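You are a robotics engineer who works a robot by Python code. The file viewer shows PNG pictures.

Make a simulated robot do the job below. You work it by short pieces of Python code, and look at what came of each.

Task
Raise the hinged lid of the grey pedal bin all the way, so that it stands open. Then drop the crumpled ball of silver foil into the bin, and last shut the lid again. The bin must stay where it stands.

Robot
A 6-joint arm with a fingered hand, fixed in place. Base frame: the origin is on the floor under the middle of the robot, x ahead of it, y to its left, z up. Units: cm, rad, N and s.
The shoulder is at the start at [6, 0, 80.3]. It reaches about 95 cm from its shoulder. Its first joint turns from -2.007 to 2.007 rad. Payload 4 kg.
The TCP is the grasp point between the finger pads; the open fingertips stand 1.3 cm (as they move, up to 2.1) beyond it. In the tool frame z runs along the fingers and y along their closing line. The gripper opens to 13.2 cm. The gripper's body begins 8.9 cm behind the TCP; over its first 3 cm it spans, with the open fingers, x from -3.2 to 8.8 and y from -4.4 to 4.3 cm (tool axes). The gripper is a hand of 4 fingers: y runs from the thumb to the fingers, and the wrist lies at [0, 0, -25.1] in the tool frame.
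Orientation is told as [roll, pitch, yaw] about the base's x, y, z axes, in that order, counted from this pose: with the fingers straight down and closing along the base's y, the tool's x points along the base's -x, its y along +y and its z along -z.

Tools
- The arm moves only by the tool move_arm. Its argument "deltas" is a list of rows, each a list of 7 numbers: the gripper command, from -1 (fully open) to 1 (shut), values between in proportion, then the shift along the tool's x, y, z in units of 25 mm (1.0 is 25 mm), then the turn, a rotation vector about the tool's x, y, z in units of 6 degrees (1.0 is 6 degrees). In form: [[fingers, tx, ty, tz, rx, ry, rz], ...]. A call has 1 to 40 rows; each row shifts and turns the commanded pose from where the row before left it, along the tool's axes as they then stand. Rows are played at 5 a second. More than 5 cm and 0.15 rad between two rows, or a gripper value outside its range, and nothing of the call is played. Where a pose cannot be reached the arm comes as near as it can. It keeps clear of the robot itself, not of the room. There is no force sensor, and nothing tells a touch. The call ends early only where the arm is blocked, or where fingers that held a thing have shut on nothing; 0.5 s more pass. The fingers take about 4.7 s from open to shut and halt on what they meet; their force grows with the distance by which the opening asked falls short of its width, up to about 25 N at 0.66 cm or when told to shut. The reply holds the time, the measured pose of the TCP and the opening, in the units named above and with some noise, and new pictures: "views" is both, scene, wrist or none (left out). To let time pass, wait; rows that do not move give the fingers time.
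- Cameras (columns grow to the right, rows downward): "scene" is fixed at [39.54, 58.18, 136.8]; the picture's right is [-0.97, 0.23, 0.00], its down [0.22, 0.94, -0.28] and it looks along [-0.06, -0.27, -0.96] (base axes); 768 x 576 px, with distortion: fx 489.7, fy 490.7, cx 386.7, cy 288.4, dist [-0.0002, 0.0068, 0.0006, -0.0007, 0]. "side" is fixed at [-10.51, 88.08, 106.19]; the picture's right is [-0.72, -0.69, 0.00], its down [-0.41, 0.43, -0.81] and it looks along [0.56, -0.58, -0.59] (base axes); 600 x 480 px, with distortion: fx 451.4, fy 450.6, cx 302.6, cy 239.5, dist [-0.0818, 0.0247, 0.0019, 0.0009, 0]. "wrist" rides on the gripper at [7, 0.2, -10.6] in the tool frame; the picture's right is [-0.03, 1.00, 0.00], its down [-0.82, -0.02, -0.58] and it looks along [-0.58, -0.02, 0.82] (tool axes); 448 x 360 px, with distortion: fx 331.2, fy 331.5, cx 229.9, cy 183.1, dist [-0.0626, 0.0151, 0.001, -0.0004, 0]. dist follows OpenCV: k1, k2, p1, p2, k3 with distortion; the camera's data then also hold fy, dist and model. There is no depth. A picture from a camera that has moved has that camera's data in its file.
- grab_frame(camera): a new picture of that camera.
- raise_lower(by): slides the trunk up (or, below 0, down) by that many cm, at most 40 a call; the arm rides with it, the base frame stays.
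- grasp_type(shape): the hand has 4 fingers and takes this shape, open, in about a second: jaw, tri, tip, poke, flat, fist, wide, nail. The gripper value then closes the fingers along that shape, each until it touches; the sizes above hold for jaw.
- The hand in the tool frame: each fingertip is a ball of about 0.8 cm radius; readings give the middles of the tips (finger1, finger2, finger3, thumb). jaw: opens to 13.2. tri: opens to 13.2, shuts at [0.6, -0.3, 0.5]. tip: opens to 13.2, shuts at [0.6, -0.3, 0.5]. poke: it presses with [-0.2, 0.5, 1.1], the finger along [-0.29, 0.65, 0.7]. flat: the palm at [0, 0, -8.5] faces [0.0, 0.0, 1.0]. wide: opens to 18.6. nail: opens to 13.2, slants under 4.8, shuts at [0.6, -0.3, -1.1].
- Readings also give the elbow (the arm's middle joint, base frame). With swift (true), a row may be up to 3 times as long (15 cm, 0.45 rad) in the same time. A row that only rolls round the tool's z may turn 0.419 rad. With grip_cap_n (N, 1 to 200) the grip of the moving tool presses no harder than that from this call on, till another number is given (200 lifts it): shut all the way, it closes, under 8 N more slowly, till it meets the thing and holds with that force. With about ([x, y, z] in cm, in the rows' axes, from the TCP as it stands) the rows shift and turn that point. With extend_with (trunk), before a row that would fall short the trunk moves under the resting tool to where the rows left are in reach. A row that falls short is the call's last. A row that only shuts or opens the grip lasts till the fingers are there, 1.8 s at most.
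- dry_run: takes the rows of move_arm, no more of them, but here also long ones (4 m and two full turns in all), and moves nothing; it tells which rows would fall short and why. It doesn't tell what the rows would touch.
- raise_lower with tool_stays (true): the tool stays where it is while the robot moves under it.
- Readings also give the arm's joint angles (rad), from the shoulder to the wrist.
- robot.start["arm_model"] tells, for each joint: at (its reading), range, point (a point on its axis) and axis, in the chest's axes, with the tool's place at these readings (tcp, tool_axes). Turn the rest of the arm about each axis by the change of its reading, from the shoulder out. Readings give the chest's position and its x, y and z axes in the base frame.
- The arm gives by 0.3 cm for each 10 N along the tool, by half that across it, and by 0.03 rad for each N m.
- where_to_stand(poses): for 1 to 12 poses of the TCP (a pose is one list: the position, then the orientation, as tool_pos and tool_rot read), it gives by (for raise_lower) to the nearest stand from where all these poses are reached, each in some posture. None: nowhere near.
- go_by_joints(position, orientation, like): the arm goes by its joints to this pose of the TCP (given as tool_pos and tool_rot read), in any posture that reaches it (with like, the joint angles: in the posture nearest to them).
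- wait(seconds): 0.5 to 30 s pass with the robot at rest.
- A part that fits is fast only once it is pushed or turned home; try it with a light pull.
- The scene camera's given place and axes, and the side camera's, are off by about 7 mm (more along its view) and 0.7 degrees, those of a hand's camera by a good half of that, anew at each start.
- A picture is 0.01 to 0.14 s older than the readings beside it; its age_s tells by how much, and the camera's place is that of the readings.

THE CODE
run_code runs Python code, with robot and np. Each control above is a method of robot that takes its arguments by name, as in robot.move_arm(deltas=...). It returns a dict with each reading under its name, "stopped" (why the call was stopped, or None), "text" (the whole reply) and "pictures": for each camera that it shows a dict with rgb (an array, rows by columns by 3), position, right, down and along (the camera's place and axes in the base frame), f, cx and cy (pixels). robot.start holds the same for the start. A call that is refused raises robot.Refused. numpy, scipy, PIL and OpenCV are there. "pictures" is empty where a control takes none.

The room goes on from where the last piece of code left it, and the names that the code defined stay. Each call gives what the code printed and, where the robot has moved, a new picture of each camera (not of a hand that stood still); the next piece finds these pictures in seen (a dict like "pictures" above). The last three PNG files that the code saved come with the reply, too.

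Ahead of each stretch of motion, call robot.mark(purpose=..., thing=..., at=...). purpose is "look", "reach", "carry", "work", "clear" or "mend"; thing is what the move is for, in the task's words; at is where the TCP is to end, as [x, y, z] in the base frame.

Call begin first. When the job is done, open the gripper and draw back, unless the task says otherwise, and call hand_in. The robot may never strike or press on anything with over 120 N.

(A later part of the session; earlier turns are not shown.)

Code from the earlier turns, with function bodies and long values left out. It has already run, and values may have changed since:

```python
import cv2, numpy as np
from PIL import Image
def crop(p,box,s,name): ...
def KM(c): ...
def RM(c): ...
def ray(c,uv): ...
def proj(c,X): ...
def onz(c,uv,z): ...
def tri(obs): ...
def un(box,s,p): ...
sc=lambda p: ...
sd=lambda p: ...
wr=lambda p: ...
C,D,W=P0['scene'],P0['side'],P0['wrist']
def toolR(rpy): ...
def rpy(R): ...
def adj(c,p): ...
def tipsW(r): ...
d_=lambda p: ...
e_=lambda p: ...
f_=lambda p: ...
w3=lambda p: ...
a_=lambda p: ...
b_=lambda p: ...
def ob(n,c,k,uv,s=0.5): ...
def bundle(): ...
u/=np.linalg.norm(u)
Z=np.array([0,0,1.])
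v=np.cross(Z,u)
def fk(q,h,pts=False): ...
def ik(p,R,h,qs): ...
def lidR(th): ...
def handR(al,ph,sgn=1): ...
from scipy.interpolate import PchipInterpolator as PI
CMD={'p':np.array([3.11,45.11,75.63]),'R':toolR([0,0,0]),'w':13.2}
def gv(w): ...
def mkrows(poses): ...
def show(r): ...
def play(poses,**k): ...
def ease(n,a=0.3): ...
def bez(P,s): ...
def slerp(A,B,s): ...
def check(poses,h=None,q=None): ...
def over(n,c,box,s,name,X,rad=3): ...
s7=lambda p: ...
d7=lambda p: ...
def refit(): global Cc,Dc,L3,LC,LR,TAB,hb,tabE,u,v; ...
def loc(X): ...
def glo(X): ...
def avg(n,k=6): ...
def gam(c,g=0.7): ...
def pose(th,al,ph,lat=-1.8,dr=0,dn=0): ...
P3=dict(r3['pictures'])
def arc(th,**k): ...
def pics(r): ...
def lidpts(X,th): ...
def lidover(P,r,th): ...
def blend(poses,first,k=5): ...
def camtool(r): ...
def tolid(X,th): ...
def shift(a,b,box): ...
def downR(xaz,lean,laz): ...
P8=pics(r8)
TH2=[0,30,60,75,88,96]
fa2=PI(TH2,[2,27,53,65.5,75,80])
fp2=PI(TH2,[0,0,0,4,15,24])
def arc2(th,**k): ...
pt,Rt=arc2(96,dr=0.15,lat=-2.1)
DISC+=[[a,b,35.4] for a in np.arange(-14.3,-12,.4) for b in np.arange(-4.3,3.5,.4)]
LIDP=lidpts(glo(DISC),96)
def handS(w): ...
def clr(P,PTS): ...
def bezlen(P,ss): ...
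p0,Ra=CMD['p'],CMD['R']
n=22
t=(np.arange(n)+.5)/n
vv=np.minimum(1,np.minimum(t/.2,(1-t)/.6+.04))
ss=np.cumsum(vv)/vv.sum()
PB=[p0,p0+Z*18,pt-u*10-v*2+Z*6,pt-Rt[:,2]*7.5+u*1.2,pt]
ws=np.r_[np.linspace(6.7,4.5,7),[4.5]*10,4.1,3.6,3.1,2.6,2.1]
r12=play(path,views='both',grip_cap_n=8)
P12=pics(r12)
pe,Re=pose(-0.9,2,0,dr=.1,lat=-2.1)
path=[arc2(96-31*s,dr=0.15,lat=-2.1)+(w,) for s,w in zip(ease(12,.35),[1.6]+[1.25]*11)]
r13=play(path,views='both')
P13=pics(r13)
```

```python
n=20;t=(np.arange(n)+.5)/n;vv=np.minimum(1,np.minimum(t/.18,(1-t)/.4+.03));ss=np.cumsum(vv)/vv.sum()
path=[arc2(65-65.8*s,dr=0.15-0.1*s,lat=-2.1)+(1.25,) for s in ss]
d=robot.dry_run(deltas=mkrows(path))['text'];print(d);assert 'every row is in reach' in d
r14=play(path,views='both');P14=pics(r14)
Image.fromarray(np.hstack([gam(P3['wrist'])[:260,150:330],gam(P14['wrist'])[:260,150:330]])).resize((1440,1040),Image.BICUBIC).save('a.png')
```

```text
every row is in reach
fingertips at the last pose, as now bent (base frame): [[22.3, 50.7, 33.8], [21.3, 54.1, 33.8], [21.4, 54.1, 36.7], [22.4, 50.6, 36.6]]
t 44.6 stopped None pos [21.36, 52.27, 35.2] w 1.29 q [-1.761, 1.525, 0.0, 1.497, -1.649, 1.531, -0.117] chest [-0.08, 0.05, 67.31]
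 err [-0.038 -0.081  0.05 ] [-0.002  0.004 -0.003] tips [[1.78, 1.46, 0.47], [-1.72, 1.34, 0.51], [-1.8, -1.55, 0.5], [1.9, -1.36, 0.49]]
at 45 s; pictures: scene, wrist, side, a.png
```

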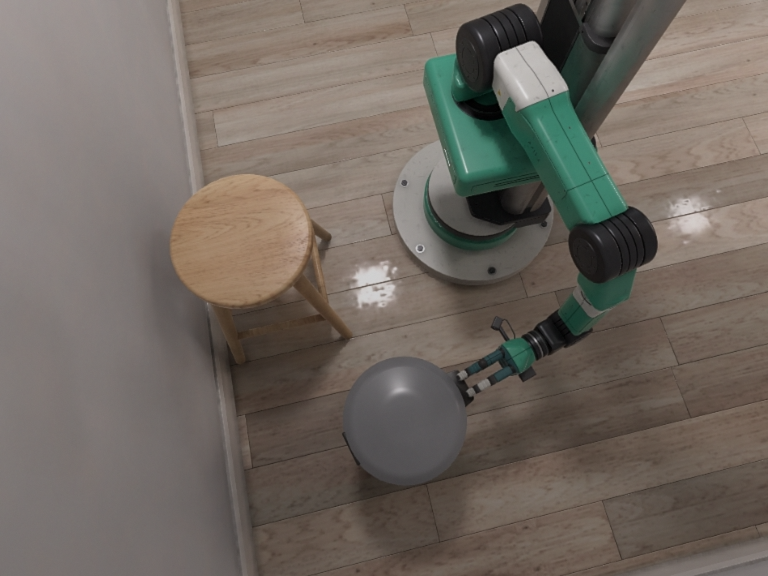

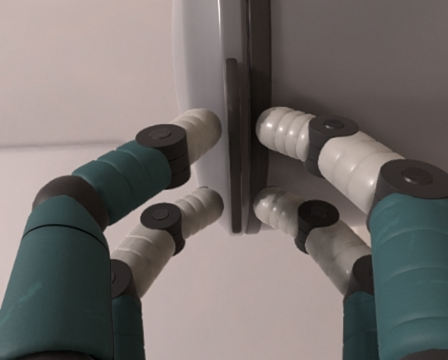

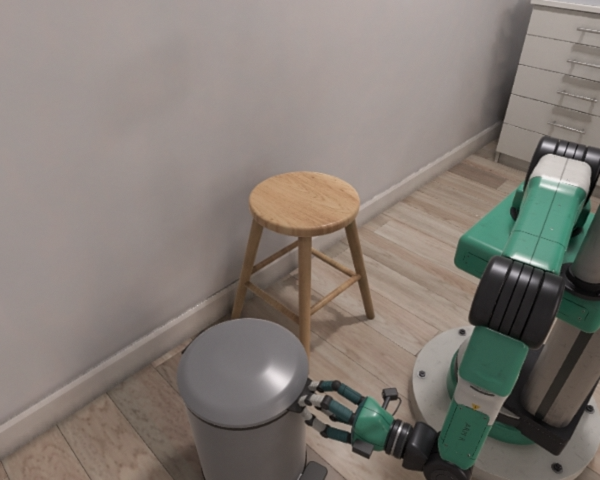

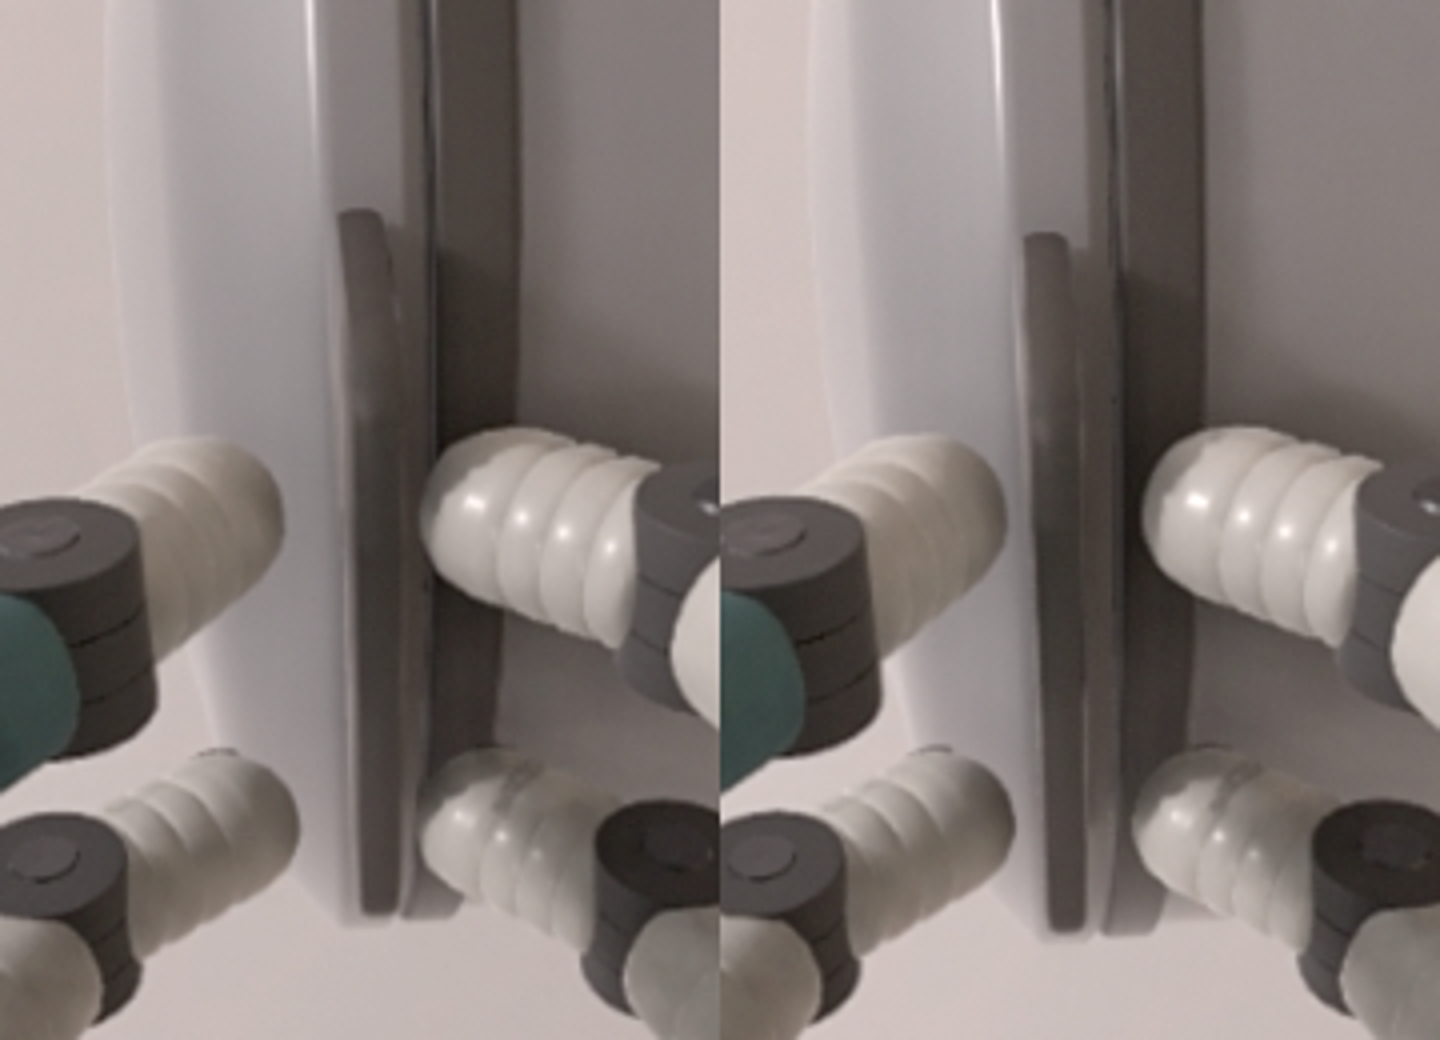

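```python
p0,Ra=CMD['p'],CMD['R'];pf=np.array([7.0,46.8,49.0]);Rf=slerp(Ra,toolR([0,0,0]),0.62)
n=19;ss=ease(n,.3)
path=[(bez([p0,p0-u*7,pf+np.array([3,1.5,-8]),pf],s),slerp(Ra,Rf,s**1.5),min(13.2,1.25+.66*(i+1))) for i,s in enumerate(ss)]
check(path[::2]);d=robot.dry_run(deltas=mkrows(path))['text'];print(d);assert 'every row is in reach' in d
robot.mark(purpose="clear",thing="hinged lid of the grey pedal bin",at=[float(x) for x in pf])
r15=play(path,views='both');P15=pics(r15)
print('bin shift px',shift(C,P15['scene'],(340,352,478,490)),shift(D,P15['side'],(175,315,322,470)),'stool',shift(C,P15['scene'],(240,170,320,310)))
```

```text
[21.265 52.313 35.151] uv [-14.14  -0.3 ] 1.9 [-1.764  1.531  0.     1.492 -1.65   1.537 -0.117] 0.0
[20.222 52.008 35.211] uv [-15.227  -0.308] 3.2 [-1.788  1.525  0.     1.491 -1.613  1.532 -0.112] 0.0
[18.238 51.392 35.61 ] uv [-17.304  -0.36 ] 4.6 [-1.831  1.499  0.     1.486 -1.52   1.509 -0.101] 0.0
[15.683 50.52  36.749] uv [-20.     -0.501] 5.9 [-1.878  1.436  0.     1.479 -1.37   1.465 -0.082] 0.0
[13.344 49.638 38.537] uv [-22.491  -0.71 ] 7.2 [-1.904  1.346  0.     1.479 -1.205  1.415 -0.061] 0.0
[11.259 48.78  40.886] uv [-24.731  -0.966] 8.5 [-1.909  1.233  0.     1.49  -1.034  1.36  -0.035] 0.0
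[ 9.421 47.963 43.72 ] uv [-26.723  -1.25 ] 9.8 [-1.891  1.101  0.     1.515 -0.86   1.297 -0.004] 0.0
[ 8.005 47.295 46.546] uv [-28.267  -1.506] 11.2 [-1.857  0.973  0.     1.552 -0.702  1.231  0.024] 0.0
[ 7.241 46.92  48.372] uv [-29.105  -1.658] 12.5 [-1.83   0.891  0.     1.582 -0.604  1.184  0.041] 0.0
[ 7.  46.8 49. ] uv [-29.369  -1.708] 13.2 [-1.819  0.863  0.     1.593 -0.57   1.168  0.046] 0.0
would fall short: row 9, 10, 11, 12, 13, 14, 15, 16, 17, 18 (row 9: the arm would meet the robot's body; short by 1.2 cm and 0.07 rad; another posture of the arm reaches the last pose; with extend_with the robot looks for a place from which the rows are in reach)
fingertips at the last pose, as now bent (base frame): [[5.4, 46.7, 47.3], [8.0, 48.7, 48.6], [9.1, 46.4, 50.0], [6.4, 44.4, 48.6]]
Traceback (most recent call last):
  File "code28", line 5, in <module>
    check(path[::2]);d=robot.dry_run(deltas=mkrows(path))['text'];print(d);assert 'every row is in reach' in d
                                                                                  ^^^^^^^^^^^^^^^^^^^^^^^^^^^^
AssertionError
at 45 s; pictures: scene, wrist, side
```

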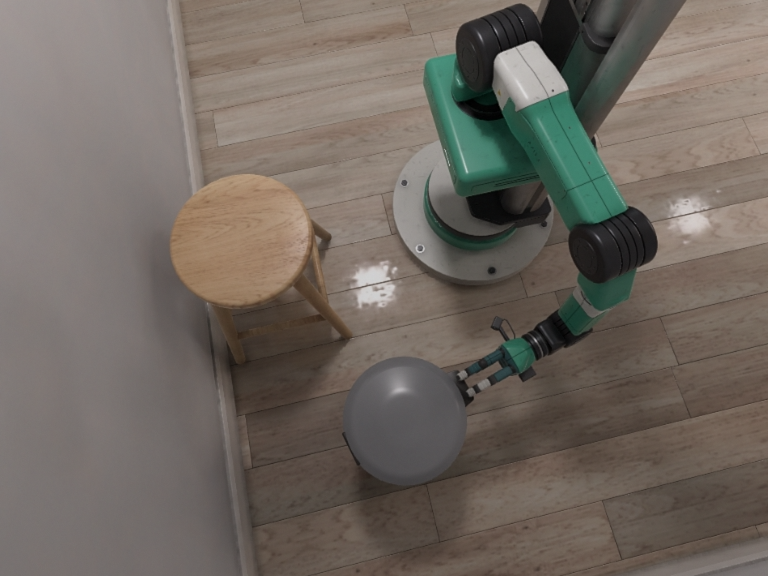

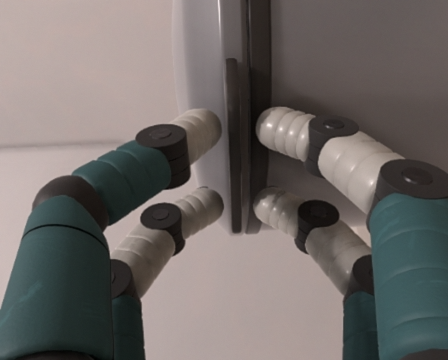

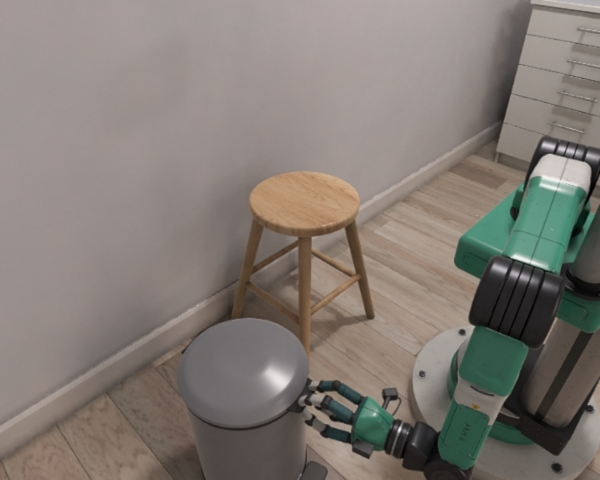

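```python
pf=np.array([8.5,46.5,51.0]);Rf=slerp(Ra,toolR([0,0,0]),0.68)
path=[(bez([p0,p0-u*6,pf+np.array([4,2,-10]),pf],s),slerp(Ra,Rf,s),min(13.2,1.25+.66*(i+1))) for i,s in enumerate(ss)]
LID0=glo(DISC);cl=[round(float(clr(P,LID0)),2) for P in path];print(cl)
check(path[::2]);d=robot.dry_run(deltas=mkrows(path))['text'];print(d);assert 'every row is in reach' in d and min(cl)>0.2
robot.mark(purpose="clear",thing="hinged lid of the grey pedal bin",at=[float(x) for x in pf])
r15=play(path,views='both');P15=pics(r15)
print('bin shift px',shift(C,P15['scene'],(340,352,478,490)),shift(D,P15['side'],(175,315,322,470)),'stool',shift(C,P15['scene'],(240,170,320,310)))
```

```text
[0.64, 0.93, 1.24, 1.78, 2.49, 3.13, 3.88, 4.73, 5.68, 6.76, 7.99, 9.4, 10.98, 12.69, 14.21, 15.47, 16.4, 16.96, 17.16]
[21.284 52.318 35.151] uv [-14.12  -0.3 ] 1.9 [-1.764  1.53   0.     1.489 -1.644  1.533 -0.116] 0.0
[20.399 52.053 35.211] uv [-15.045  -0.313] 3.2 [-1.784  1.511  0.     1.47  -1.569  1.503 -0.106] 0.0
[18.746 51.498 35.619] uv [-16.786  -0.396] 4.6 [-1.812  1.464  0.     1.444 -1.427  1.448 -0.087] 0.0
[16.658 50.672 36.809] uv [-19.021  -0.62 ] 5.9 [-1.832  1.379  0.     1.435 -1.245  1.38  -0.058] 0.0
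[14.74  49.787 38.735] uv [-21.108  -0.948] 7.2 [-1.834  1.272  0.     1.456 -1.075  1.314 -0.027] 0.0
[12.959 48.874 41.346] uv [-23.07  -1.34] 8.5 [-1.822  1.148  0.     1.498 -0.915  1.249  0.001] 0.0
[11.245 47.948 44.608] uv [-24.971  -1.762] 9.8 [-1.8    1.011  0.     1.553 -0.758  1.187  0.021] 0.0
[ 9.74  47.139 47.978] uv [-26.641  -2.13 ] 11.2 [-1.776  0.884  0.     1.603 -0.619  1.14   0.031] 0.0
[ 8.814 46.659 50.218] uv [-27.662  -2.339] 12.5 [-1.759  0.805  0.     1.631 -0.534  1.118  0.033] 0.0
[ 8.5 46.5 51. ] uv [-28.008  -2.406] 13.2 [-1.754  0.779  0.     1.64  -0.506  1.111  0.033] 0.0
every row is in reach
fingertips at the last pose, as now bent (base frame): [[6.8, 46.7, 49.4], [9.7, 48.4, 50.7], [10.7, 45.9, 51.9], [7.7, 44.2, 50.6]]
t 48.8 stopped None pos [8.44, 46.27, 51.23] w 13.21 q [-1.754, 0.771, 0.0, 1.649, -0.508, 1.107, 0.033] chest [-0.08, 0.04, 67.31]
 err [-0.06 -0.23  0.23] [0.    0.001 0.005] tips [[1.78, 7.39, 0.51], [-1.77, 7.41, 0.56], [-1.75, -7.42, 0.66], [1.95, -7.4, 0.47]]
bin shift px (array([-0.289, -0.137], dtype=float32), 0.985) (array([ 0.211, -0.414], dtype=float32), 0.989) stool (array([-0.04 , -0.021], dtype=float32), 0.999)
at 49 s; pictures: scene, wrist, side
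```

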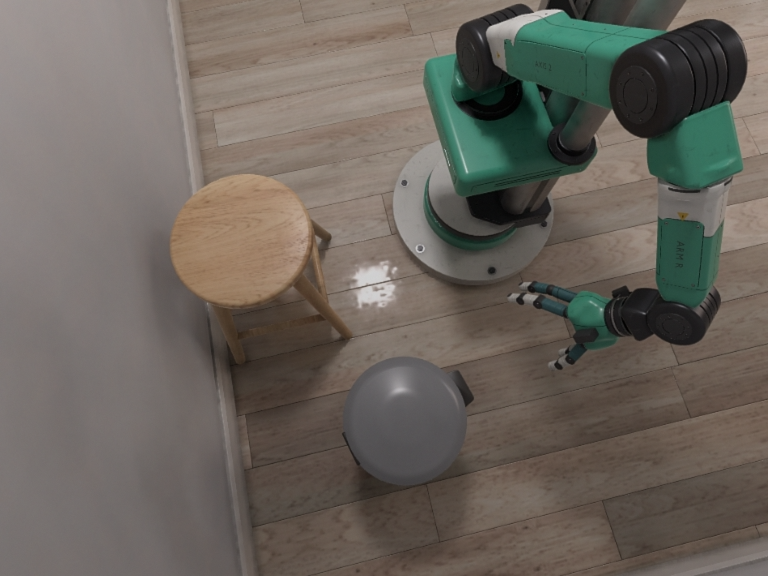

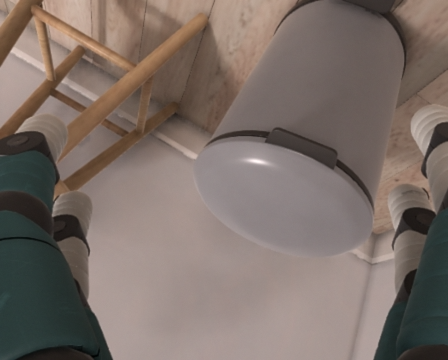

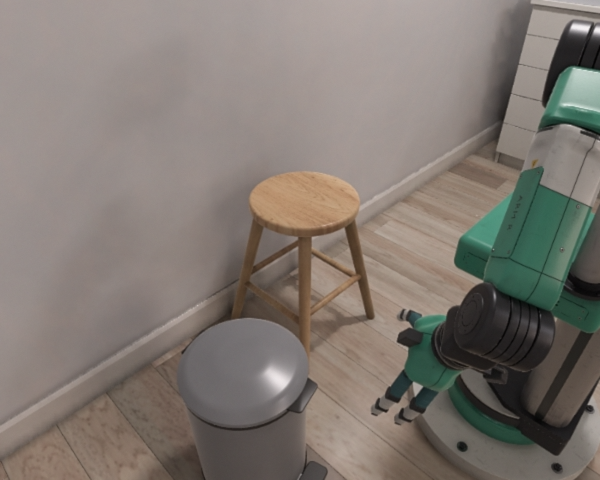

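Request:
hand_in()

```text
Handed in.
```

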